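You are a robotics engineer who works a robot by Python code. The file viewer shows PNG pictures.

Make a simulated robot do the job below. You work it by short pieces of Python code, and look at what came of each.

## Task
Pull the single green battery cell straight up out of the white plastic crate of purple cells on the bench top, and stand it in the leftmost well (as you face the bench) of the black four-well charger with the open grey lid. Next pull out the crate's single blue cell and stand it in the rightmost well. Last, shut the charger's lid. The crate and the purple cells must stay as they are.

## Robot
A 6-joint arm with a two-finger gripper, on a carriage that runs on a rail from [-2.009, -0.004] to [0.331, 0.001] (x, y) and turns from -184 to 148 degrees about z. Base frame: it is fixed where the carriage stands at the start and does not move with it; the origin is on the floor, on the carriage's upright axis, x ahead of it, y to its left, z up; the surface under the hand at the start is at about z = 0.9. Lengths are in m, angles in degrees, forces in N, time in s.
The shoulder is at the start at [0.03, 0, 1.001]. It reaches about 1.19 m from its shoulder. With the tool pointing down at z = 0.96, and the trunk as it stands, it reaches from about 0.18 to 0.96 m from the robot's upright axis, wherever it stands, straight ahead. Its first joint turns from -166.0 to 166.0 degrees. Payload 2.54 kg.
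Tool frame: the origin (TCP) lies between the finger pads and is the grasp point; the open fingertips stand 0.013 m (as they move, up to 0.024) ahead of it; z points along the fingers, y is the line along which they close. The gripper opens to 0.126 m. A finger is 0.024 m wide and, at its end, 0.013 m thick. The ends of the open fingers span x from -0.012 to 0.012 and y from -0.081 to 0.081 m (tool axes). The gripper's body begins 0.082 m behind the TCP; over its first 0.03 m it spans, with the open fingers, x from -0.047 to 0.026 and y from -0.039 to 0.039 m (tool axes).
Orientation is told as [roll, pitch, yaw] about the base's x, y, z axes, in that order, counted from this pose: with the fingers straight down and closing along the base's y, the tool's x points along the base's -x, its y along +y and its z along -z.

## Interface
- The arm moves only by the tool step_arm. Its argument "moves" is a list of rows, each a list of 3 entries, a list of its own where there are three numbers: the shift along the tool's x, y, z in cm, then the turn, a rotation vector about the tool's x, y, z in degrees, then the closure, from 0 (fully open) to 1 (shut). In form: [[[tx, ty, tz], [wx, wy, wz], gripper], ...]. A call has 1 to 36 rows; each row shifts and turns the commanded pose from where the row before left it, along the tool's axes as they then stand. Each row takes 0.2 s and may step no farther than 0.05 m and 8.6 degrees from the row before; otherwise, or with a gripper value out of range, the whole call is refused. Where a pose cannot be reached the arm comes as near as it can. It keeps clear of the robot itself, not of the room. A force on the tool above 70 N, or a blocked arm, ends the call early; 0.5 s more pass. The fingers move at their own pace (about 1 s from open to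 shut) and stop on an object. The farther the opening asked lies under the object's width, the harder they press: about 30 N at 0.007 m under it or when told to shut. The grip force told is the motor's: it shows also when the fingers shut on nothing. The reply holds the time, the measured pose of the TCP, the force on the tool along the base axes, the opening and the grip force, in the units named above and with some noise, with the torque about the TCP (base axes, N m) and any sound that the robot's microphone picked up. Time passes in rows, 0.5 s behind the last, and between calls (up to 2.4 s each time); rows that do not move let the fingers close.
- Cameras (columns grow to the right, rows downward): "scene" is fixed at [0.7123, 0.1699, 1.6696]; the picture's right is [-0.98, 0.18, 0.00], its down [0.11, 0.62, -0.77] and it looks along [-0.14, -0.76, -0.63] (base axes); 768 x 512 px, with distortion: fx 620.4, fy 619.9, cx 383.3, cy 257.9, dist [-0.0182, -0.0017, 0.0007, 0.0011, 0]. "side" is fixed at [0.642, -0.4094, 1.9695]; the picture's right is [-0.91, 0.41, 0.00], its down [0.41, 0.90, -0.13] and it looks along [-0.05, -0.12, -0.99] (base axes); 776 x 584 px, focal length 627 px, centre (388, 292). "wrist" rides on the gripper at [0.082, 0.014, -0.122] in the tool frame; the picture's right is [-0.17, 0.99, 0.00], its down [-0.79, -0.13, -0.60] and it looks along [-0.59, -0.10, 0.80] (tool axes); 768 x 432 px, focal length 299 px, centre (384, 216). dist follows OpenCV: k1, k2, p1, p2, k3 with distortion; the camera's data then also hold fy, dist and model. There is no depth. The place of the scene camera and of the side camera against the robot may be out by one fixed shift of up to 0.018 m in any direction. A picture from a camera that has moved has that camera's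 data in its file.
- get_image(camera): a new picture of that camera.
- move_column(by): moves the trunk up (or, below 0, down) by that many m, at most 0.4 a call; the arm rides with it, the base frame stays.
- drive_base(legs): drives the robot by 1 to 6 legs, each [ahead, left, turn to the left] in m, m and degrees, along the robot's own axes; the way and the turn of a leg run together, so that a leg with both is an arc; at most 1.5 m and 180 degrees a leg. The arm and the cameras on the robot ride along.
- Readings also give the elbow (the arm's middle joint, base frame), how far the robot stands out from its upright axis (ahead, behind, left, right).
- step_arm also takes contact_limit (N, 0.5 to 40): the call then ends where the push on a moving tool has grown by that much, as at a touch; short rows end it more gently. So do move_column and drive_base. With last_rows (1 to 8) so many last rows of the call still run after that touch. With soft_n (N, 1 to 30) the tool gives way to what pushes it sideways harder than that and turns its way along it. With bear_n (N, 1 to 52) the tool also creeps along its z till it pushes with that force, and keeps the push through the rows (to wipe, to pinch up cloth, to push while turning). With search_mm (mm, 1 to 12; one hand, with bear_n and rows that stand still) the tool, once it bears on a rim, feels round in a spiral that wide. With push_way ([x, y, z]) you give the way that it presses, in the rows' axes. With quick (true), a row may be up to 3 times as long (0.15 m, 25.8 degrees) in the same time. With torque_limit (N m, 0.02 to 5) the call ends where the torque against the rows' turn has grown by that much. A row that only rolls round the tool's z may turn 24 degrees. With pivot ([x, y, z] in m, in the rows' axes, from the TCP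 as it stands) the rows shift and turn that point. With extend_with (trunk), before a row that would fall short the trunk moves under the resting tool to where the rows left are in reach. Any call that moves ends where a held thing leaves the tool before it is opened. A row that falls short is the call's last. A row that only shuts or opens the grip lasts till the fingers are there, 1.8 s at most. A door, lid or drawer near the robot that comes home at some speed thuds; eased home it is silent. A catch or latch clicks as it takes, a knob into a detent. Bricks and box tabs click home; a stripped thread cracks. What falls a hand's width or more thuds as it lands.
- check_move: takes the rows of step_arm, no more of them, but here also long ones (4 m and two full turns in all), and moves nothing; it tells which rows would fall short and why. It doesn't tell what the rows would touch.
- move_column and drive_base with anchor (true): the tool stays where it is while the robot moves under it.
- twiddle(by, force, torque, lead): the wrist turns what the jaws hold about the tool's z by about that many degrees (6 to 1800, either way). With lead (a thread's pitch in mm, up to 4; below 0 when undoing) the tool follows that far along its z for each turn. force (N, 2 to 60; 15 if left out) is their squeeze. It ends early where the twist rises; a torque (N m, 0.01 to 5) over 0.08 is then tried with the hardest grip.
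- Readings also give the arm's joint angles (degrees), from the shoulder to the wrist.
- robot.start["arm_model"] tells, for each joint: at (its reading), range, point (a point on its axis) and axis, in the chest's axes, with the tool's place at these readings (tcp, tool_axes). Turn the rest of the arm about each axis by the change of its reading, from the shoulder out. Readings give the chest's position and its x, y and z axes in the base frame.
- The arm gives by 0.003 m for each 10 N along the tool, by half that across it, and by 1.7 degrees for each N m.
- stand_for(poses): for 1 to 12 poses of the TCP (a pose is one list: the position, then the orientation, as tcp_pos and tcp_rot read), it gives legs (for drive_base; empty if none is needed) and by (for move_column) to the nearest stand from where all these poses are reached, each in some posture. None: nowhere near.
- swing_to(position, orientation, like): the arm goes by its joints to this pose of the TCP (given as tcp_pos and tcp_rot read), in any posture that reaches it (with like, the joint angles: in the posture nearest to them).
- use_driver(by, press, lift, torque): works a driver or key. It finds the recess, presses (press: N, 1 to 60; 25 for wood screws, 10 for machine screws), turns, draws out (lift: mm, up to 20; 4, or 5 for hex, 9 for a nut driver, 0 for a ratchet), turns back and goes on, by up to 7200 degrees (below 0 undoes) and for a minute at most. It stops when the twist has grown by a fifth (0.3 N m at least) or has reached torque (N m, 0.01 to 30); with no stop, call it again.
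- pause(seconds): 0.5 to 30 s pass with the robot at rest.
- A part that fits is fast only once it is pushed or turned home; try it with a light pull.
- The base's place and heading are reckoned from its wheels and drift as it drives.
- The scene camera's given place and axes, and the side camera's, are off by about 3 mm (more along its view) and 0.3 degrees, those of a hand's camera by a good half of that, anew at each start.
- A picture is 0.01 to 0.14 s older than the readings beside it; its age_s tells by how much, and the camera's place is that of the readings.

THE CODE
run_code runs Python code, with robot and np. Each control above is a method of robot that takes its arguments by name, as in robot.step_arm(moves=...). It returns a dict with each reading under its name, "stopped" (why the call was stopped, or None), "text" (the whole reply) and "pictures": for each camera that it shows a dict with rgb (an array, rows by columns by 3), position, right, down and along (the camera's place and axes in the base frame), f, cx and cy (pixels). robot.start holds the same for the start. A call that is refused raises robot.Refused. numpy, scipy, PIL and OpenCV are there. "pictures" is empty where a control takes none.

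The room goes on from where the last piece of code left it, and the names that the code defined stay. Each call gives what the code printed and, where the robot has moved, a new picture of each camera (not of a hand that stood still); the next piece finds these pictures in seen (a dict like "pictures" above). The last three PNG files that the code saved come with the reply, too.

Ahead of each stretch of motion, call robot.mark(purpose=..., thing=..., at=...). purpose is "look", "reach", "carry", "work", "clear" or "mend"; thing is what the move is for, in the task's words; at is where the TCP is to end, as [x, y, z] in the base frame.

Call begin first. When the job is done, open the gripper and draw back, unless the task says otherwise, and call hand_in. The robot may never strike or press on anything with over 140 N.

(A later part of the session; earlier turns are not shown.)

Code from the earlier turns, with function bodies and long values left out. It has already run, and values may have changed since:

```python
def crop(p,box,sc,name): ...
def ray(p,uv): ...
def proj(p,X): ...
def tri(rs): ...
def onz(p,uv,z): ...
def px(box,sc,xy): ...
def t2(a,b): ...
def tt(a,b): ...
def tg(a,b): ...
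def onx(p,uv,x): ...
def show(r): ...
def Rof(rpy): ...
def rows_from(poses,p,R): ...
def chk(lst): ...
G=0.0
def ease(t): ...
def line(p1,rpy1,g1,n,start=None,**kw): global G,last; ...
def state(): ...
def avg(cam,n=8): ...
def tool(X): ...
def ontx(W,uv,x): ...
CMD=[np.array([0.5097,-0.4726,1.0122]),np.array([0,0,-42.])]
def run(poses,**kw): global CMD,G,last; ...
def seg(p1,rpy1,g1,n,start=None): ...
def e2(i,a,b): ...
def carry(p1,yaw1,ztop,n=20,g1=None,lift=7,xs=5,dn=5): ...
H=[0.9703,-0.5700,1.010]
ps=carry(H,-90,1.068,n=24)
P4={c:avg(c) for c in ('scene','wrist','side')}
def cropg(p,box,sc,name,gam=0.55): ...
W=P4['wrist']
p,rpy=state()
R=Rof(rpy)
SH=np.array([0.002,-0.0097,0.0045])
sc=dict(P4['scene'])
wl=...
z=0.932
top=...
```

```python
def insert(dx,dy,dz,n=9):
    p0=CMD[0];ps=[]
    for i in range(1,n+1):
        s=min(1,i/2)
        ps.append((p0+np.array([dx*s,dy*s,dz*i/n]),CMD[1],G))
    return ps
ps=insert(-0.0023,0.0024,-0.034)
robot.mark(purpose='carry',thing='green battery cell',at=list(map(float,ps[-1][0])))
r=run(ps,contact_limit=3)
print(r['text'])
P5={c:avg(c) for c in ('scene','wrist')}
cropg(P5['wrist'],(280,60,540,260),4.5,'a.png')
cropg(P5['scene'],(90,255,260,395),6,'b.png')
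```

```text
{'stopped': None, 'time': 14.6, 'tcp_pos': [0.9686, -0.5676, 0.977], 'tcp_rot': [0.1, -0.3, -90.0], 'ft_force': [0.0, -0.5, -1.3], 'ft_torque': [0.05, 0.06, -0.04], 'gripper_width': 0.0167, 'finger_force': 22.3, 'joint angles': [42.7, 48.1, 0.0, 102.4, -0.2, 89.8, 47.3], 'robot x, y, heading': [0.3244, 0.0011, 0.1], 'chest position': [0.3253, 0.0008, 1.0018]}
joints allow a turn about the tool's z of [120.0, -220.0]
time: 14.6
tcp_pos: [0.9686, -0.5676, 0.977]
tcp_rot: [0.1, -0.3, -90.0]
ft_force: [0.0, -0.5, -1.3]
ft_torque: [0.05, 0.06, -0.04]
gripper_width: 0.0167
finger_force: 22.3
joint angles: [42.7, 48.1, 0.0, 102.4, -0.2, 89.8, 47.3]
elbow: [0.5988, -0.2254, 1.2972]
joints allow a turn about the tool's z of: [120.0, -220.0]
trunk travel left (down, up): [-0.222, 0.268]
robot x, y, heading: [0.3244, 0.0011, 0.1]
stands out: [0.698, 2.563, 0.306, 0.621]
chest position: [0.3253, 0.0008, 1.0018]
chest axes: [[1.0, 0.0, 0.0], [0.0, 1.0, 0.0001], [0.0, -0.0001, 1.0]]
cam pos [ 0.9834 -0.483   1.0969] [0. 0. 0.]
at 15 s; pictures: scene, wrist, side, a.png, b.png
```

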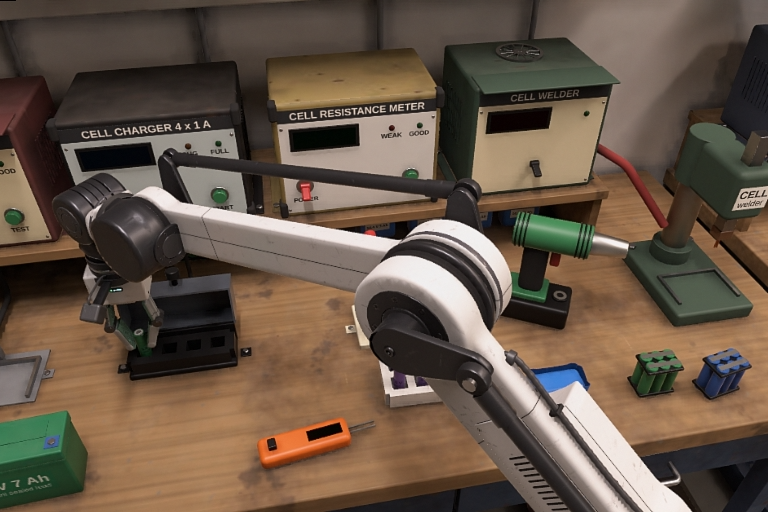

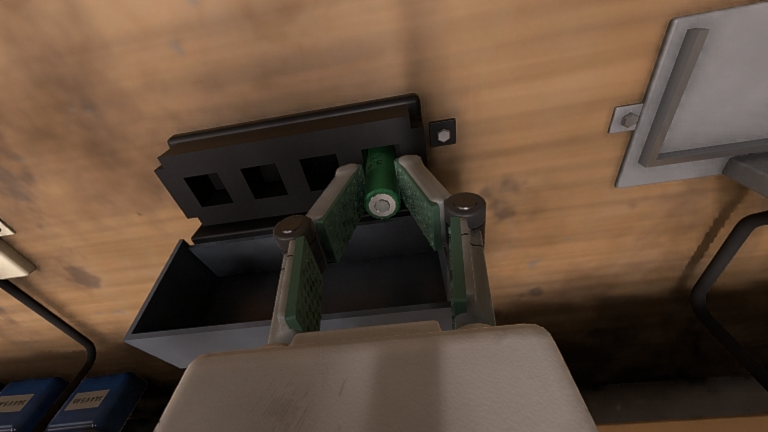

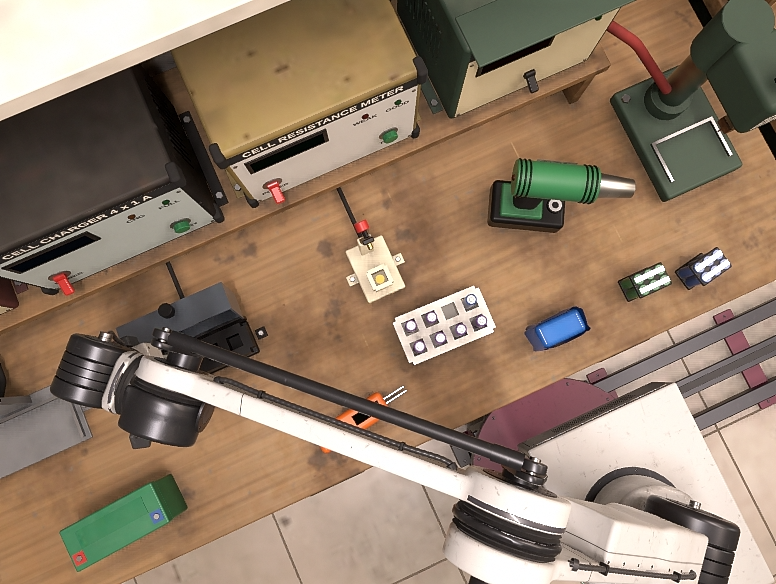

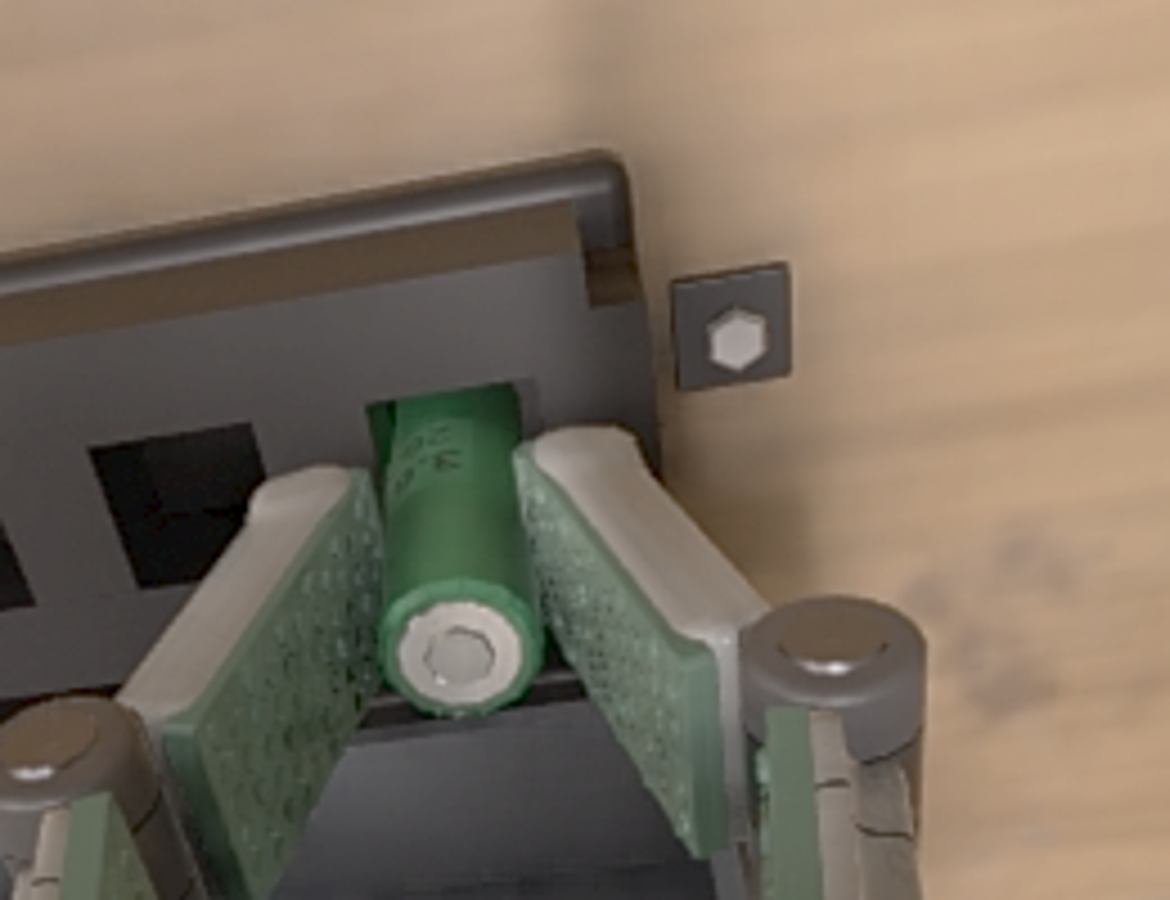

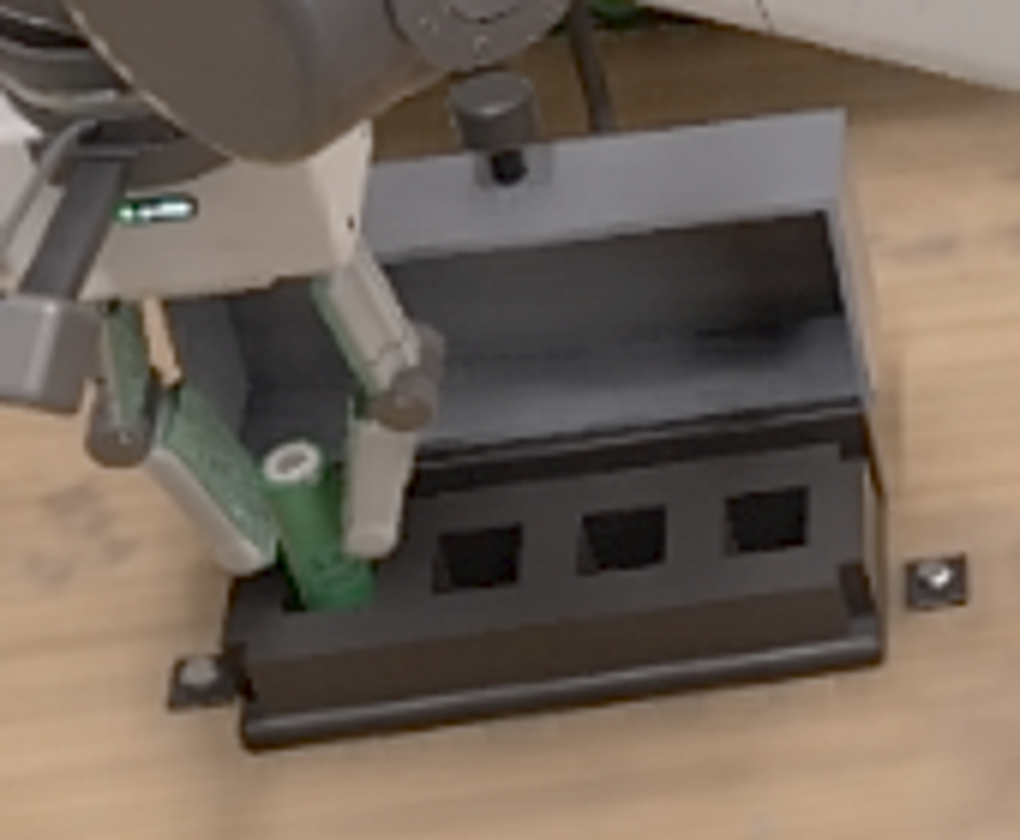

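```python
ps=insert(0.0003,0,-0.006,n=6)
robot.mark(purpose='carry',thing='green battery cell',at=[0.9686,-0.5676,0.974])
r=run(ps,contact_limit=2)
```

```text
{'stopped': "stopped in row 3: the force on the tool changed by as much as was asked; the commanded pose now lies on the row's line, as far along as the tool got", 'time': 15.6, 'tcp_pos': [0.9685, -0.5674, 0.9768], 'tcp_rot': [0.1, -0.3, -90.0], 'ft_force': [-0.3, -0.5, 0.2], 'ft_torque': [-0.03, 0.01, -0.01], 'gripper_width': 0.0167, 'finger_force': 23.3, 'joint angles': [42.7, 48.1, 0.0, 102.4, -0.2, 89.8, 47.3], 'robot x, y, heading': [0.3244, 0.0011, 0.1], 'chest position': [0.3252, 0.0009, 1.0018]}
joints allow a turn about the tool's z of [120.0, -220.0]
stopped in row 3 the force on the tool changed by as much as was asked; the commanded pose now lies on the row's line, as far along as the tool got
at 16 s; pictures: scene, wrist, side
```

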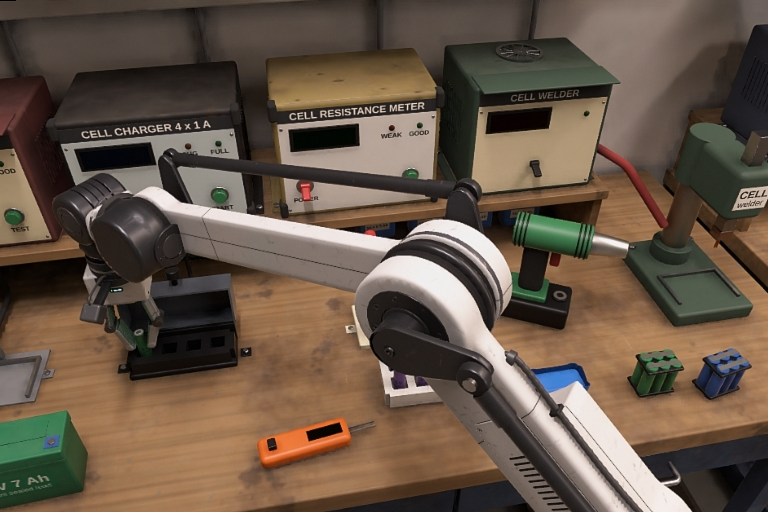

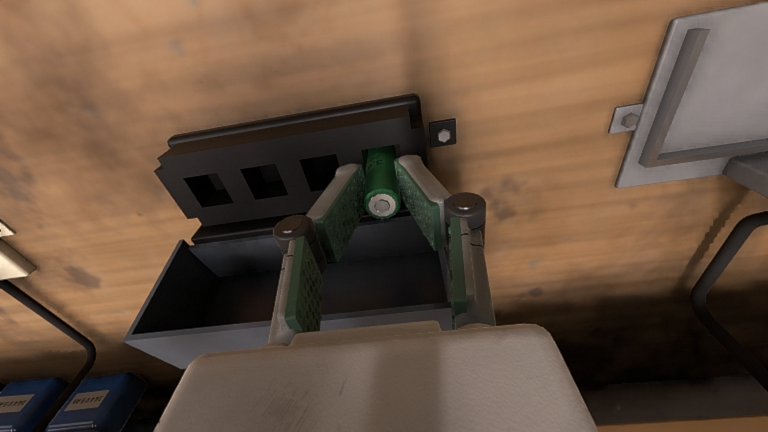

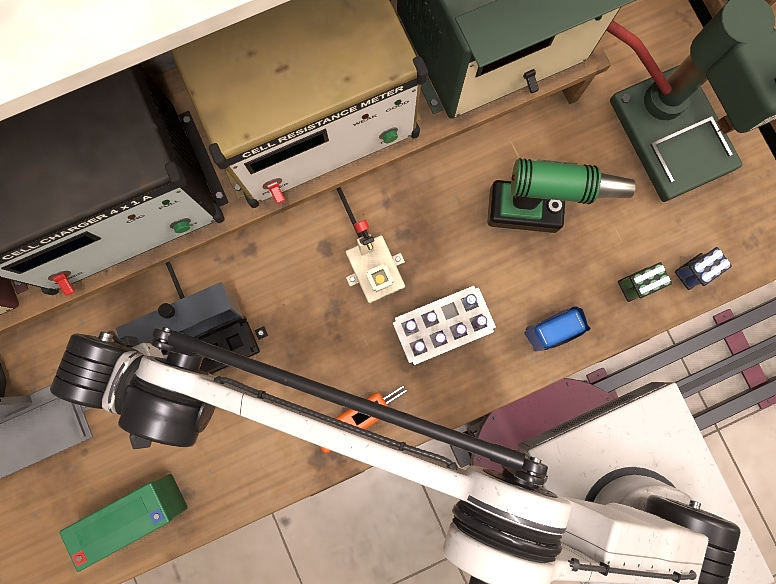

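```python
CMD=[np.array([0.9682,-0.5676,0.9762]),np.array([0,0,-90.])]
up=CMD[0]+[0,0,0.046]
robot.mark(purpose='clear',thing='green battery cell',at=list(map(float,up)))
ps=[(CMD[0],CMD[1],0.73)]+seg(up,CMD[1],0.73,4,start=(CMD[0],CMD[1],0.73))
r=run(ps)
P6={c:avg(c) for c in ('wrist',)};S6=state()
cropg(P6['wrist'],(140,50,500,330),3.5,'a.png')
B=[0.4741,-0.4703,0.968]
p0=CMD[0];ps=[];n=22
for i in range(1,n+1):
    s=e2(i,0,17)
    ps.append((np.array([p0[0]+(B[0]-p0[0])*s,p0[1]+(B[1]-p0[1])*(1-(1-s)**2),p0[2]+0.008*e2(i,0,4)+(B[2]-p0[2]-0.008)*e2(i,15,n)]),[0,0,-90],0.73))
robot.mark(purpose='reach',thing='blue battery cell',at=B)
r=run(ps)
P7={c:avg(c) for c in ('wrist',)}
crop(P7['wrist'],(250,60,540,320),4,'b.png')
```

```text
{'stopped': None, 'time': 17.6, 'tcp_pos': [0.9677, -0.5673, 1.0213], 'tcp_rot': [0.1, -0.3, -90.0], 'ft_force': [0.6, 1.0, 0.0], 'ft_torque': [0.01, 0.03, 0.03], 'gripper_width': 0.033, 'finger_force': 0.0, 'joint angles': [42.7, 46.7, 0.0, 97.1, -0.2, 89.8, 47.3], 'robot x, y, heading': [0.3244, 0.0011, 0.1], 'chest position': [0.3252, 0.0008, 1.0018]}
joints allow a turn about the tool's z of [120.0, -220.0]
cam pos [ 0.9846 -0.4852  1.1431] [0. 0. 0.]
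{'stopped': None, 'time': 22.3, 'tcp_pos': [0.4751, -0.4697, 0.9683], 'tcp_rot': [0.1, -0.4, -90.0], 'ft_force': [0.8, 0.6, 0.8], 'ft_torque': [0.0, -0.01, 0.01], 'gripper_width': 0.033, 'finger_force': 0.0, 'joint angles': [75.6, 6.4, 0.0, 125.8, 0.0, 89.7, 14.4], 'robot x, y, heading': [0.3244, 0.0011, 0.1], 'chest position': [0.3253, 0.0008, 1.0018]}
joints allow a turn about the tool's z of [150.0, -180.0]
cam pos [ 0.4891 -0.3867  1.09  ] [0. 0. 0.]
at 22 s; pictures: scene, wrist, side, a.png, b.png
```

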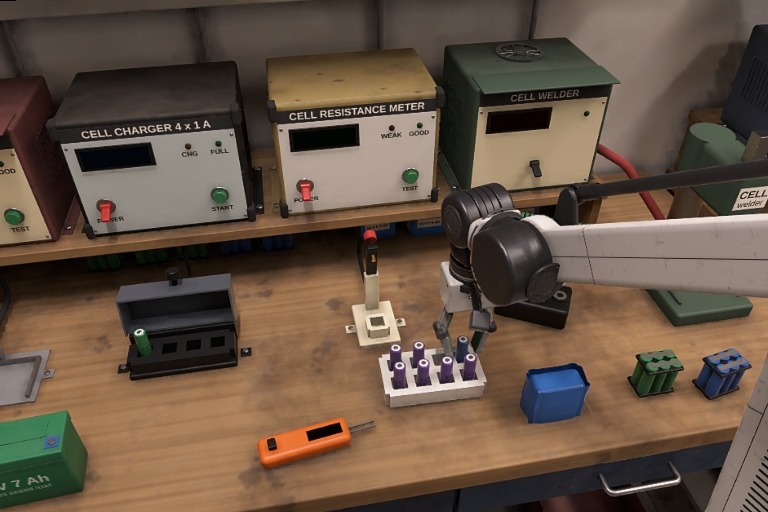

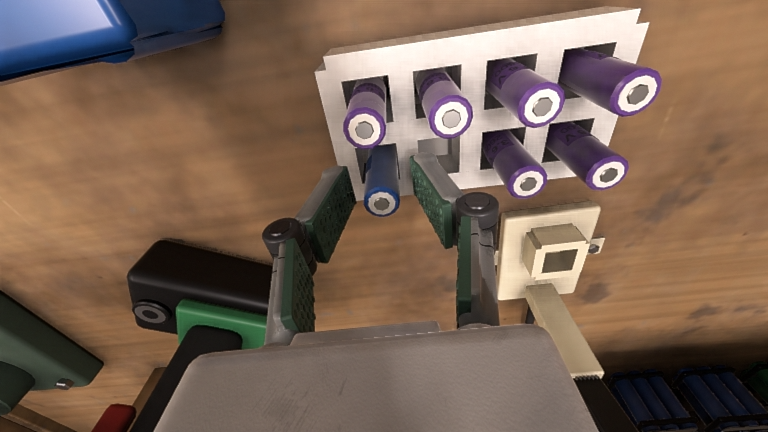

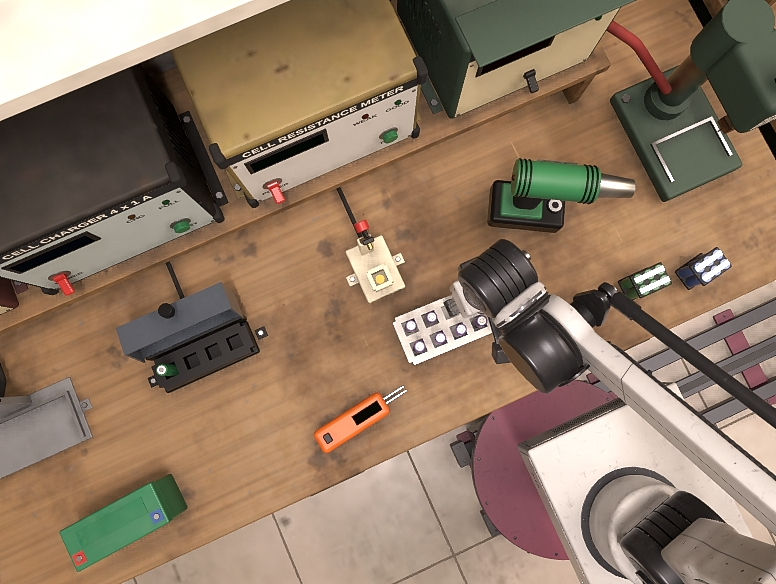

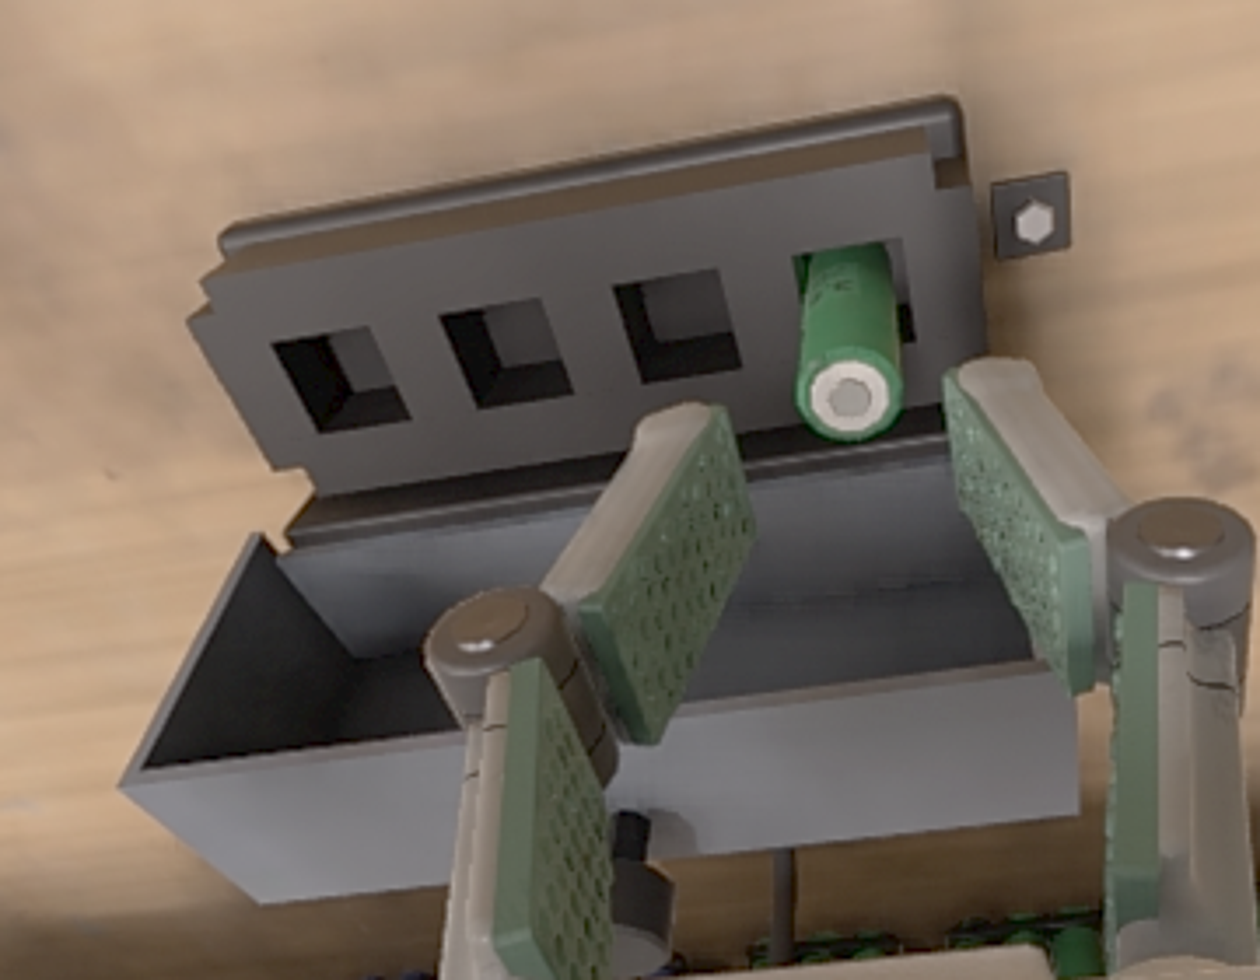

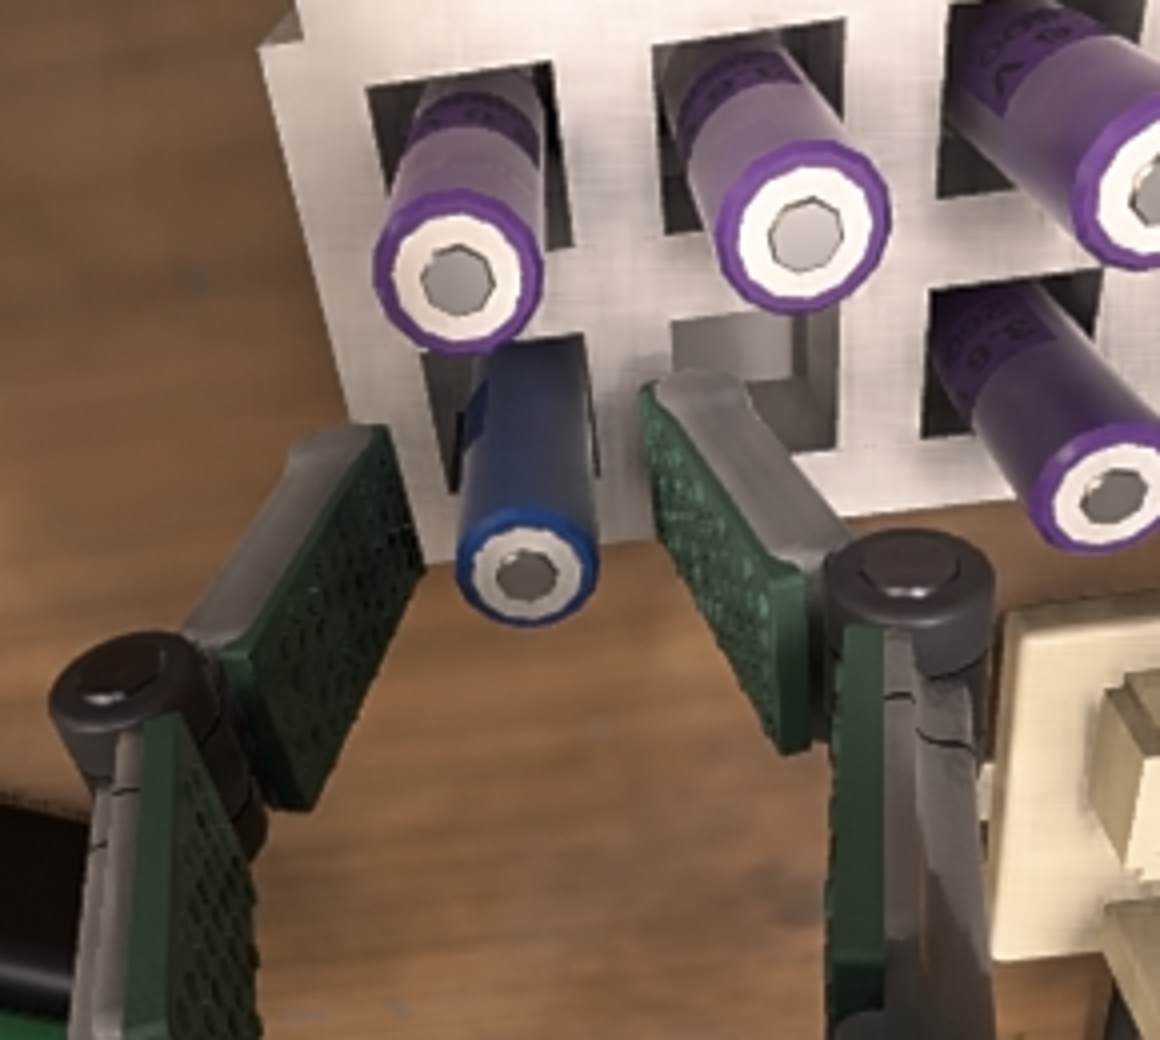

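```python
PF={c:avg(c) for c in ('scene','side')}
robot.mark(purpose='reach',thing='blue battery cell',at=B)
r=run([(B,[0,0,-90],0.80),(B,[0,0,-90],0.92)])
assert 0.014<r['gripper_width']<0.019 and r['finger_force']>15
H=[0.8545,-0.5676,1.008]
ps=carry(H,-90,1.068,n=22)
robot.mark(purpose='carry',thing='blue battery cell',at=H)
r=run(ps)
P8={c:avg(c) for c in ('scene','wrist')};S8=state()
cropg(P8['wrist'],(300,70,600,250),4.5,'a.png',0.45)
cropg(P8['scene'],(100,255,270,395),6,'b.png')
```

```text
{'stopped': None, 'time': 23.2, 'tcp_pos': [0.4751, -0.4697, 0.9682], 'tcp_rot': [0.1, -0.4, -90.0], 'ft_force': [-0.7, 0.2, 0.0], 'ft_torque': [-0.02, 0.02, 0.01], 'gripper_width': 0.0167, 'finger_force': 23.9, 'joint angles': [75.6, 6.4, 0.0, 125.9, 0.0, 89.7, 14.3], 'robot x, y, heading': [0.3244, 0.0011, 0.1], 'chest position': [0.3252, 0.0008, 1.0018]}
mean force [-0.17, 0.08, 0.04]
joints allow a turn about the tool's z of [150.0, -180.0]
{'stopped': None, 'time': 28.1, 'tcp_pos': [0.8545, -0.5675, 1.0072], 'tcp_rot': [0.1, -0.4, -90.0], 'ft_force': [-0.4, 0.0, -0.6], 'ft_torque': [0.0, -0.03, -0.01], 'gripper_width': 0.0167, 'finger_force': 24.2, 'joint angles': [48.6, 35.8, 0.0, 107.0, -0.1, 89.8, 41.4], 'robot x, y, heading': [0.3244, 0.0011, 0.1], 'chest position': [0.3253, 0.0008, 1.0018]}
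joints allow a turn about the tool's z of [130.0, -210.0]
cam pos [ 0.8683 -0.4855  1.129 ] [0. 0. 0.]
at 28 s; pictures: scene, wrist, side, a.png, b.png
```

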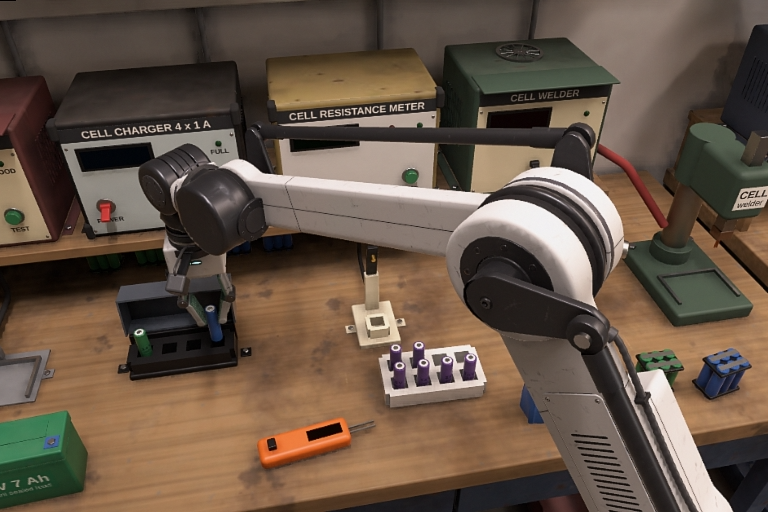

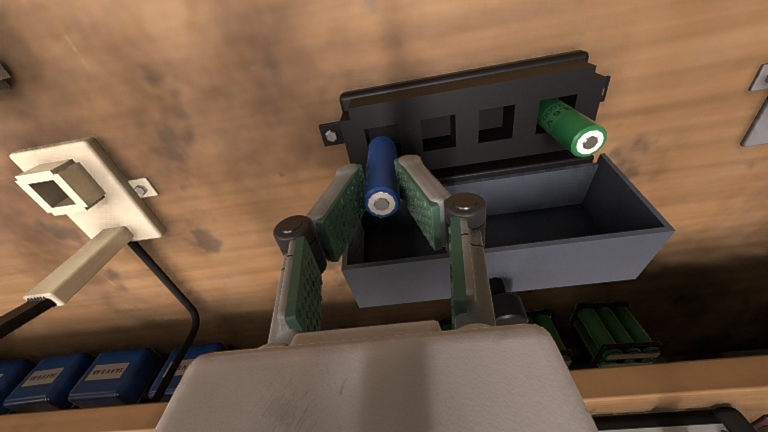

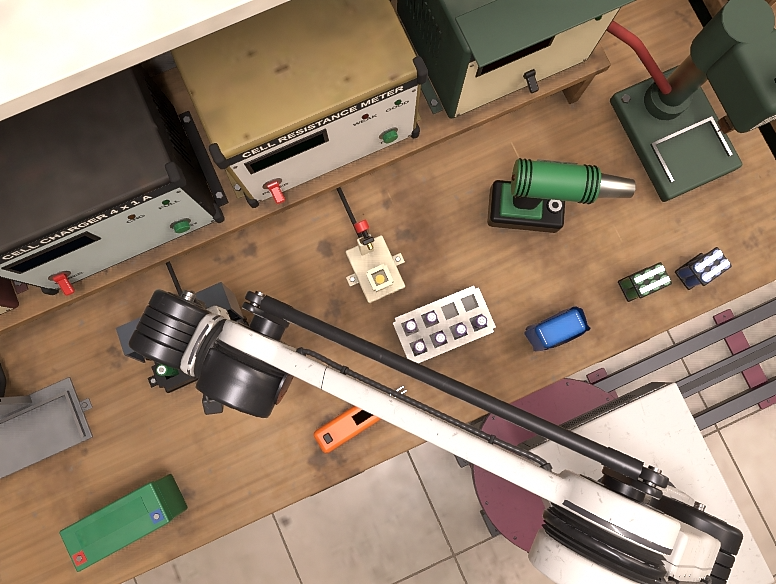

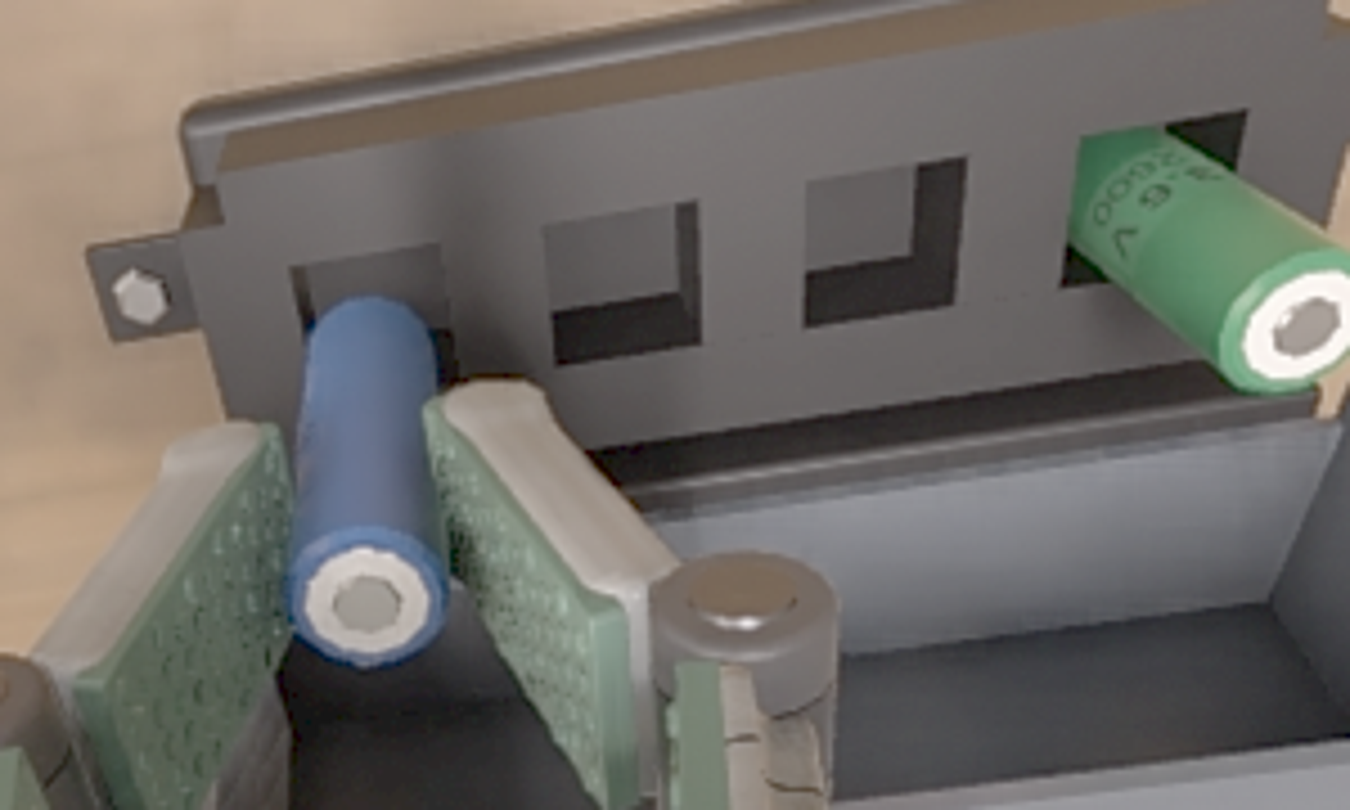

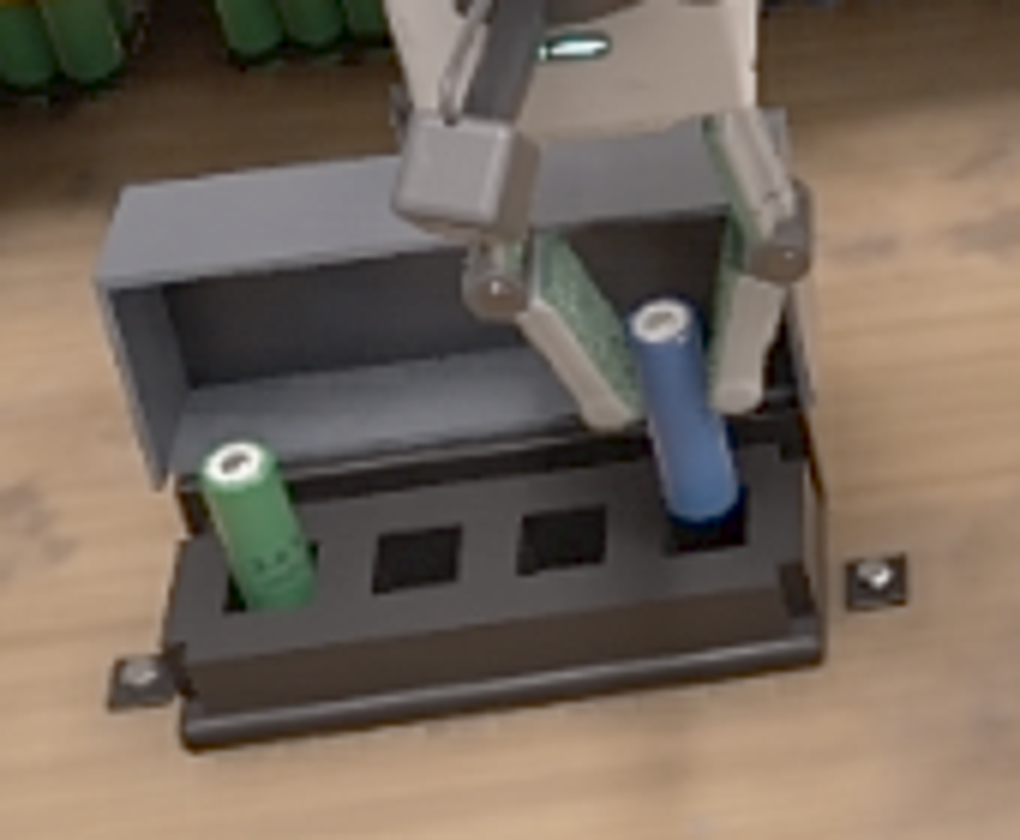

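```python
W=P8['wrist'];p,rpy=state();R=Rof(rpy)
c=np.array([onz(W,px((300,70),4.5,xy),0.9317) for xy in [(288,266),(440,242)]]);well=c.mean(0)+[0,-0.0112,0]
foot=onz(W,px((300,70),4.5,(361,296)),W['position'][2]-0.1218-0.0648)+[0,-0.009,0]
print(c,well,foot,well-foot)
d=well-foot
assert abs(d[0])<0.003 and abs(d[1])<0.003
ps=insert(d[0]*0.8,d[1]*0.8,-0.029,n=7)
e=ps[-1][0]
ps+=[(e+[0,0,-0.0012*i],CMD[1],G) for i in range(1,7)]
robot.mark(purpose='carry',thing='blue battery cell',at=[float(e[0]),float(e[1]),0.9765])
r=run(ps,contact_limit=2.5)
P9={c:avg(c) for c in ('wrist',)}
cropg(P9['wrist'],(300,70,600,250),4.5,'a.png',0.45)
```

```text
[[ 0.8425 -0.5565  0.9317]
 [ 0.8655 -0.5567  0.9317]] [ 0.854  -0.5678  0.9317] [ 0.8533 -0.5678  0.9424] [ 0.0007 -0.     -0.0107]
{'stopped': "stopped in row 11: the force on the tool changed by as much as was asked; the commanded pose now lies on the row's line, as far along as the tool got", 'time': 30.9, 'tcp_pos': [0.8558, -0.568, 0.9765], 'tcp_rot': [0.1, -0.4, -90.0], 'ft_force': [0.2, -0.3, -0.1], 'ft_torque': [0.0, 0.01, -0.06], 'gripper_width': 0.0167, 'finger_force': 23.8, 'joint angles': [48.5, 37.2, 0.0, 110.7, -0.2, 89.8, 41.5], 'robot x, y, heading': [0.3244, 0.0011, 0.1], 'chest position': [0.3252, 0.0008, 1.0018]}
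joints allow a turn about the tool's z of [130.0, -210.0]
stopped in row 11 the force on the tool changed by as much as was asked; the commanded pose now lies on the row's line, as far along as the tool got
cam pos [ 0.8696 -0.4827  1.0984] [0. 0. 0.]
at 31 s; pictures: scene, wrist, side, a.png
```

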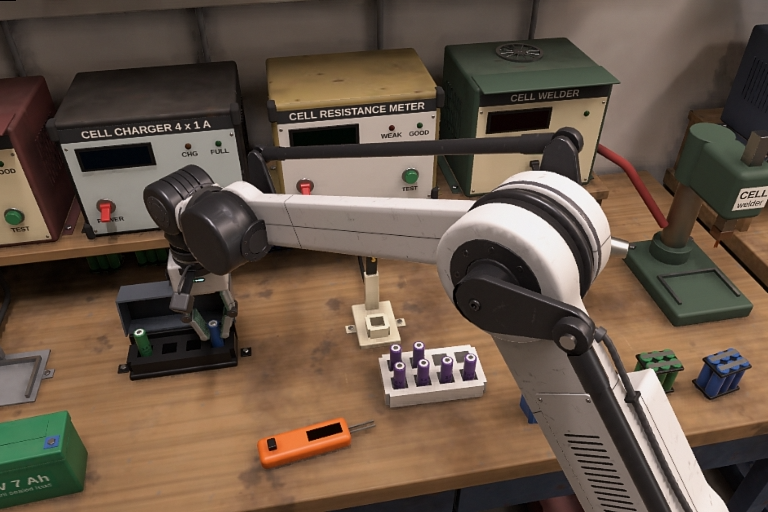

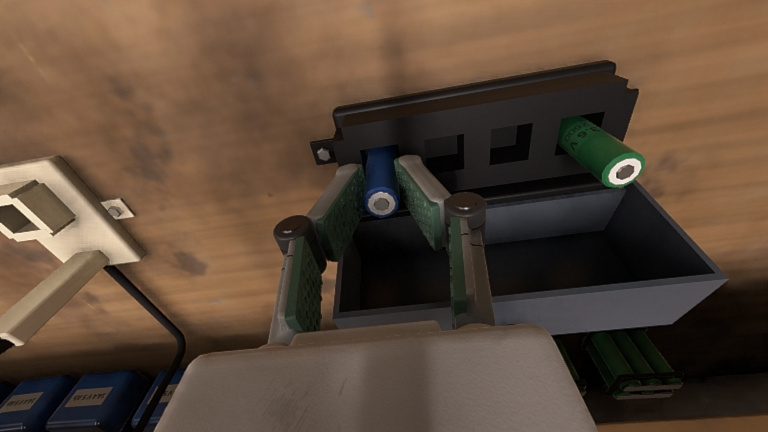

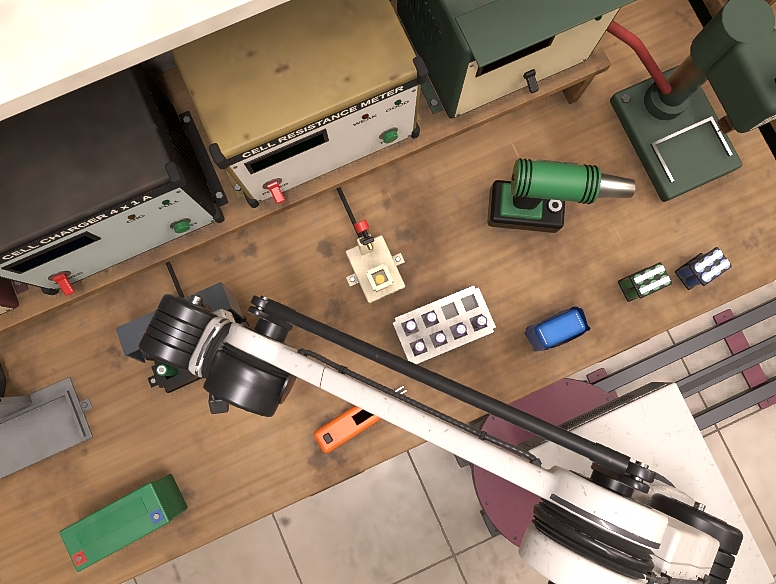

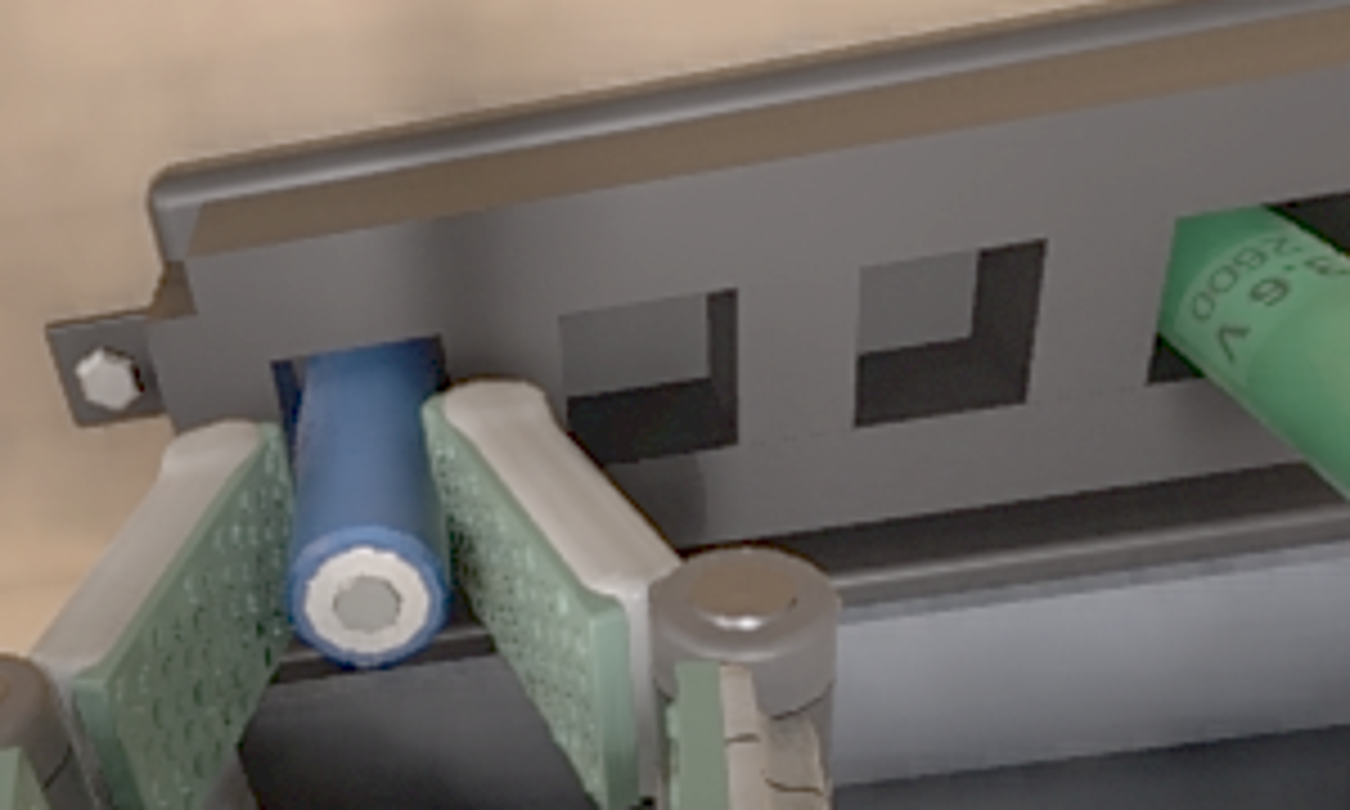

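```python
cropg(P8['wrist'],(430,130,690,340),5,'a.png',0.45)
cropg(PF['scene'],(150,258,200,298),20,'b.png',0.5)
cropg(PF['side'],(140,290,195,335),18,'c.png',0.5)
```

```text
at 31 s; pictures: a.png, b.png, c.png
```

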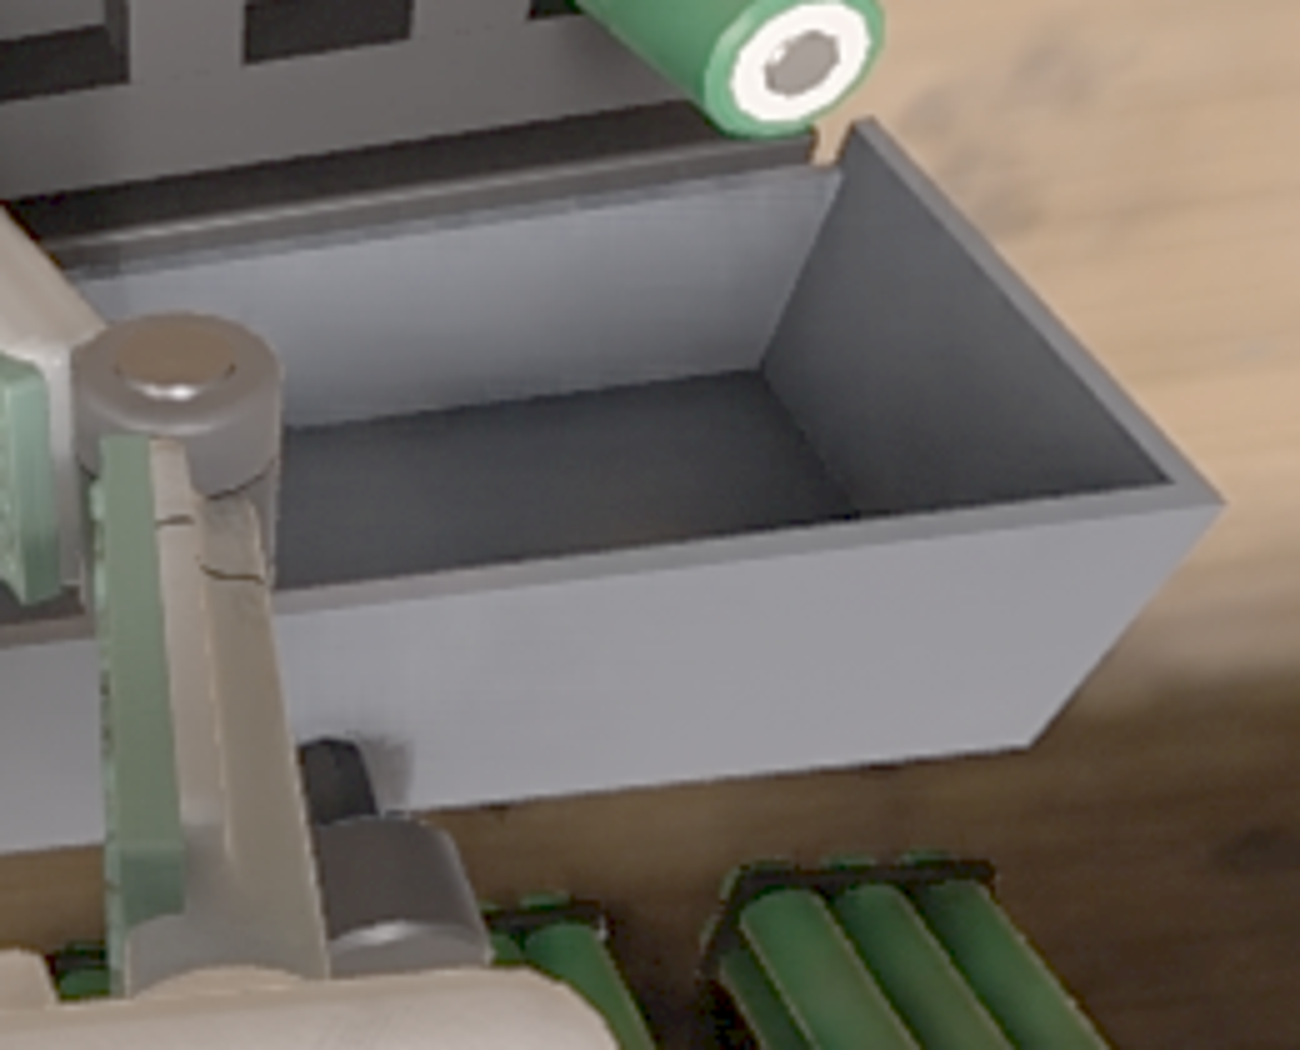

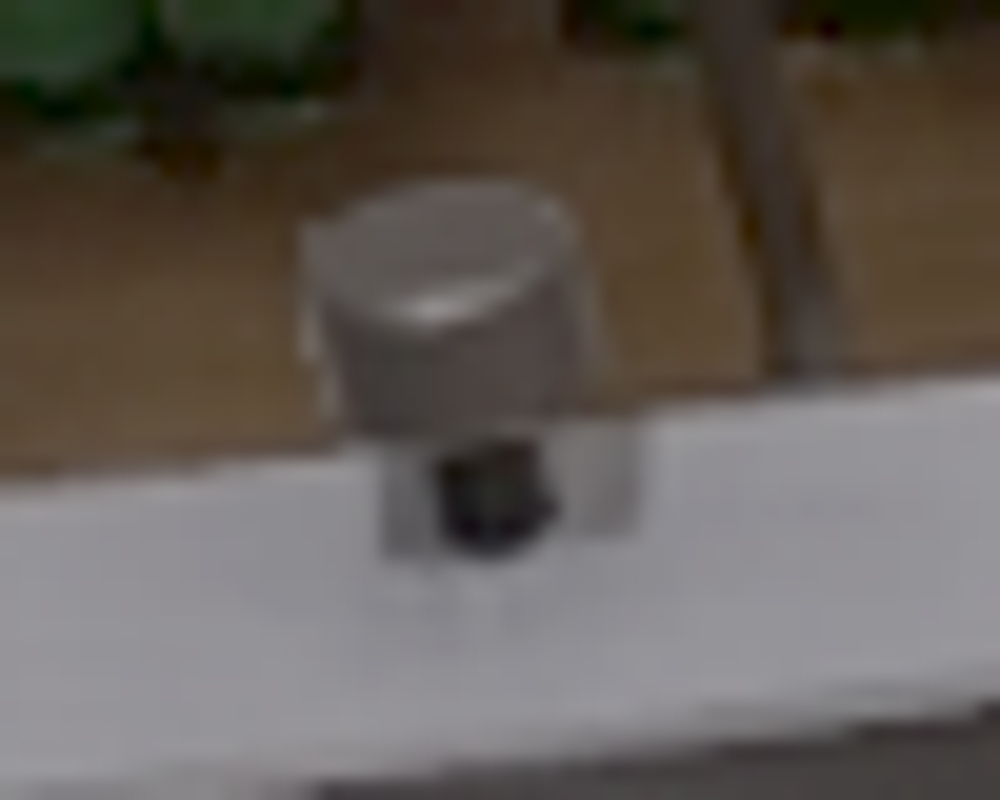

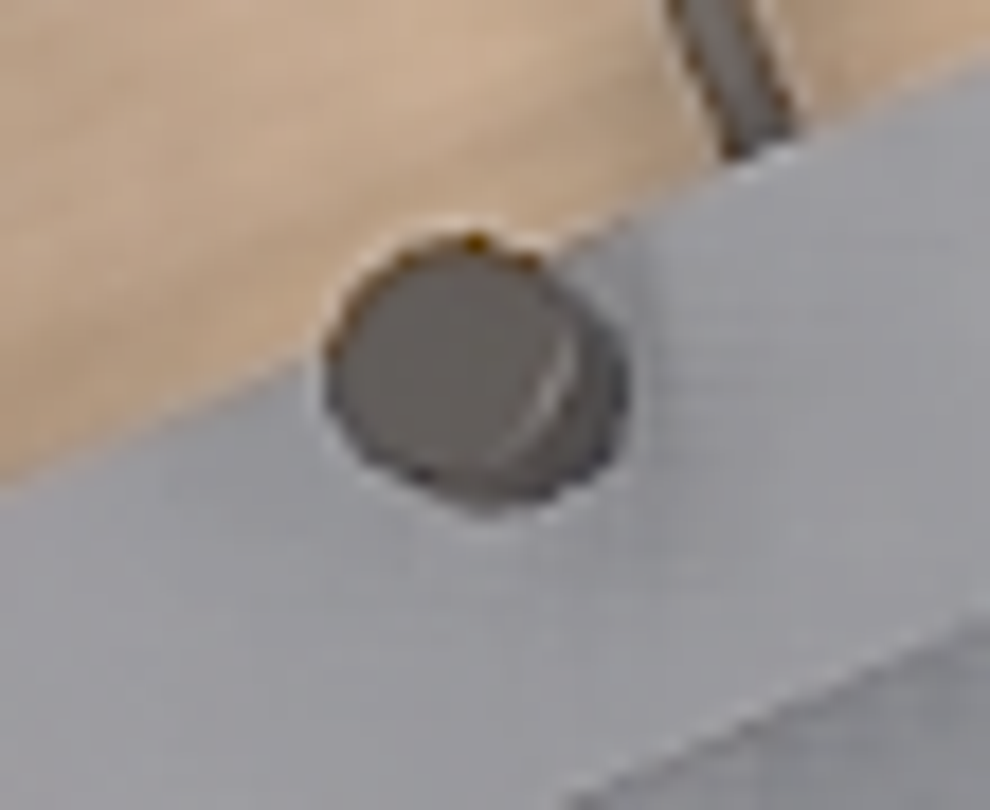

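```python
W8=P8['wrist'];W6=P6['wrist']
r8=lambda xy: ray(W8,px((430,130),5,xy)); r6=lambda xy: ray(W6,px((140,50),3.5,xy))
print('back top L',tri([r8((1030,746)),r6((1080,813))]))
print('front top R',tri([ray(W8,(341.5,269.5)),r6((118,787))]))
print('back top R',tri([ray(W8,(359,307)),r6((260,903))]))
for x in (1.000,):
    for n,xy in [('hinge corner',(872,117)),('front',(1226,501)),('back',(1030,746)),('rear wall edge',(840,170)),('inner',(760,368)),('wall top',(815,150))]: print(n,onx(W8,px((430,130),5,xy),x if n not in('rear wall edge','inner','wall top') else x-0.003))
for n,xy in [('hinge corner',(253,532)),('front',(118,787)),('back',(260,903))]: print(n,onx(W6,px((140,50),3.5,xy),0.823))
print('wall top',onx(W6,px((140,50),3.5,(286,538)),0.828))
print('stem foot front',tri([r8((328,737)),r6((629,811))]))
K=tri([ray(PF['scene'],px((150,258),20,(443,250))),ray(PF['side'],px((140,290),18,(452,358)))]);print('knob top fixed',K)
print('dia',np.linalg.norm(onz(PF['scene'],px((150,258),20,(312,275)),K[0][2])-onz(PF['scene'],px((150,258),20,(578,228)),K[0][2])))
print('knob front top/bottom, stem', [onx(PF['scene'],px((150,258),20,xy),K[0][0]) for xy in [(415,325),(440,437),(485,555)]])
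print('wrist: knob front bottom/top',[onx(W8,px((430,130),5,xy),0.9115) for xy in [(372,818),(402,930)]])
print('green top',tri([ray(PF['scene'],px((100,255),6,(237,461))),ray(PF['side'],(161,369.5))]),tri([ray(W8,px((430,130),5,(797,60))),r6((850,394))]))
```

```text
back top L (array([ 1.0024, -0.6568,  1.0004]), [0.2, 0.2])
front top R (array([ 0.8222, -0.6098,  1.0076]), [0.1, 0.1])
back top R (array([ 0.8218, -0.6569,  0.9997]), [0.1, 0.1])
hinge corner [ 1.     -0.5959  0.9427]
front [ 1.     -0.6075  1.01  ]
back [ 1.     -0.6538  1.0029]
rear wall edge [ 0.997  -0.6028  0.9438]
inner [ 0.997  -0.6397  0.9388]
wall top [ 0.997  -0.6029  0.9377]
hinge corner [ 0.823  -0.5974  0.9398]
front [ 0.823  -0.6092  1.0082]
back [ 0.823  -0.6556  1.0007]
wall top [ 0.828  -0.6016  0.9374]
stem foot front (array([ 0.9131, -0.6377,  1.0028]), [0.1, 0.1])
knob top fixed (array([ 0.9115, -0.634 ,  1.0263]), [0.4, 0.4])
dia 0.02074418924761619
knob front top/bottom, stem [array([ 0.9115, -0.6177,  1.0322]), array([ 0.9115, -0.6156,  1.0223]), array([ 0.9115, -0.6189,  1.0068])]
wrist: knob front bottom/top [array([ 0.9115, -0.6278,  1.0228]), array([ 0.9115, -0.6326,  1.0337])]
green top (array([ 0.9675, -0.5608,  0.9705]), [0.0, 0.0]) (array([ 0.9695, -0.5701,  0.9715]), [0.1, 0.1])
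at 31 s; pictures: none, as the robot has not moved
```

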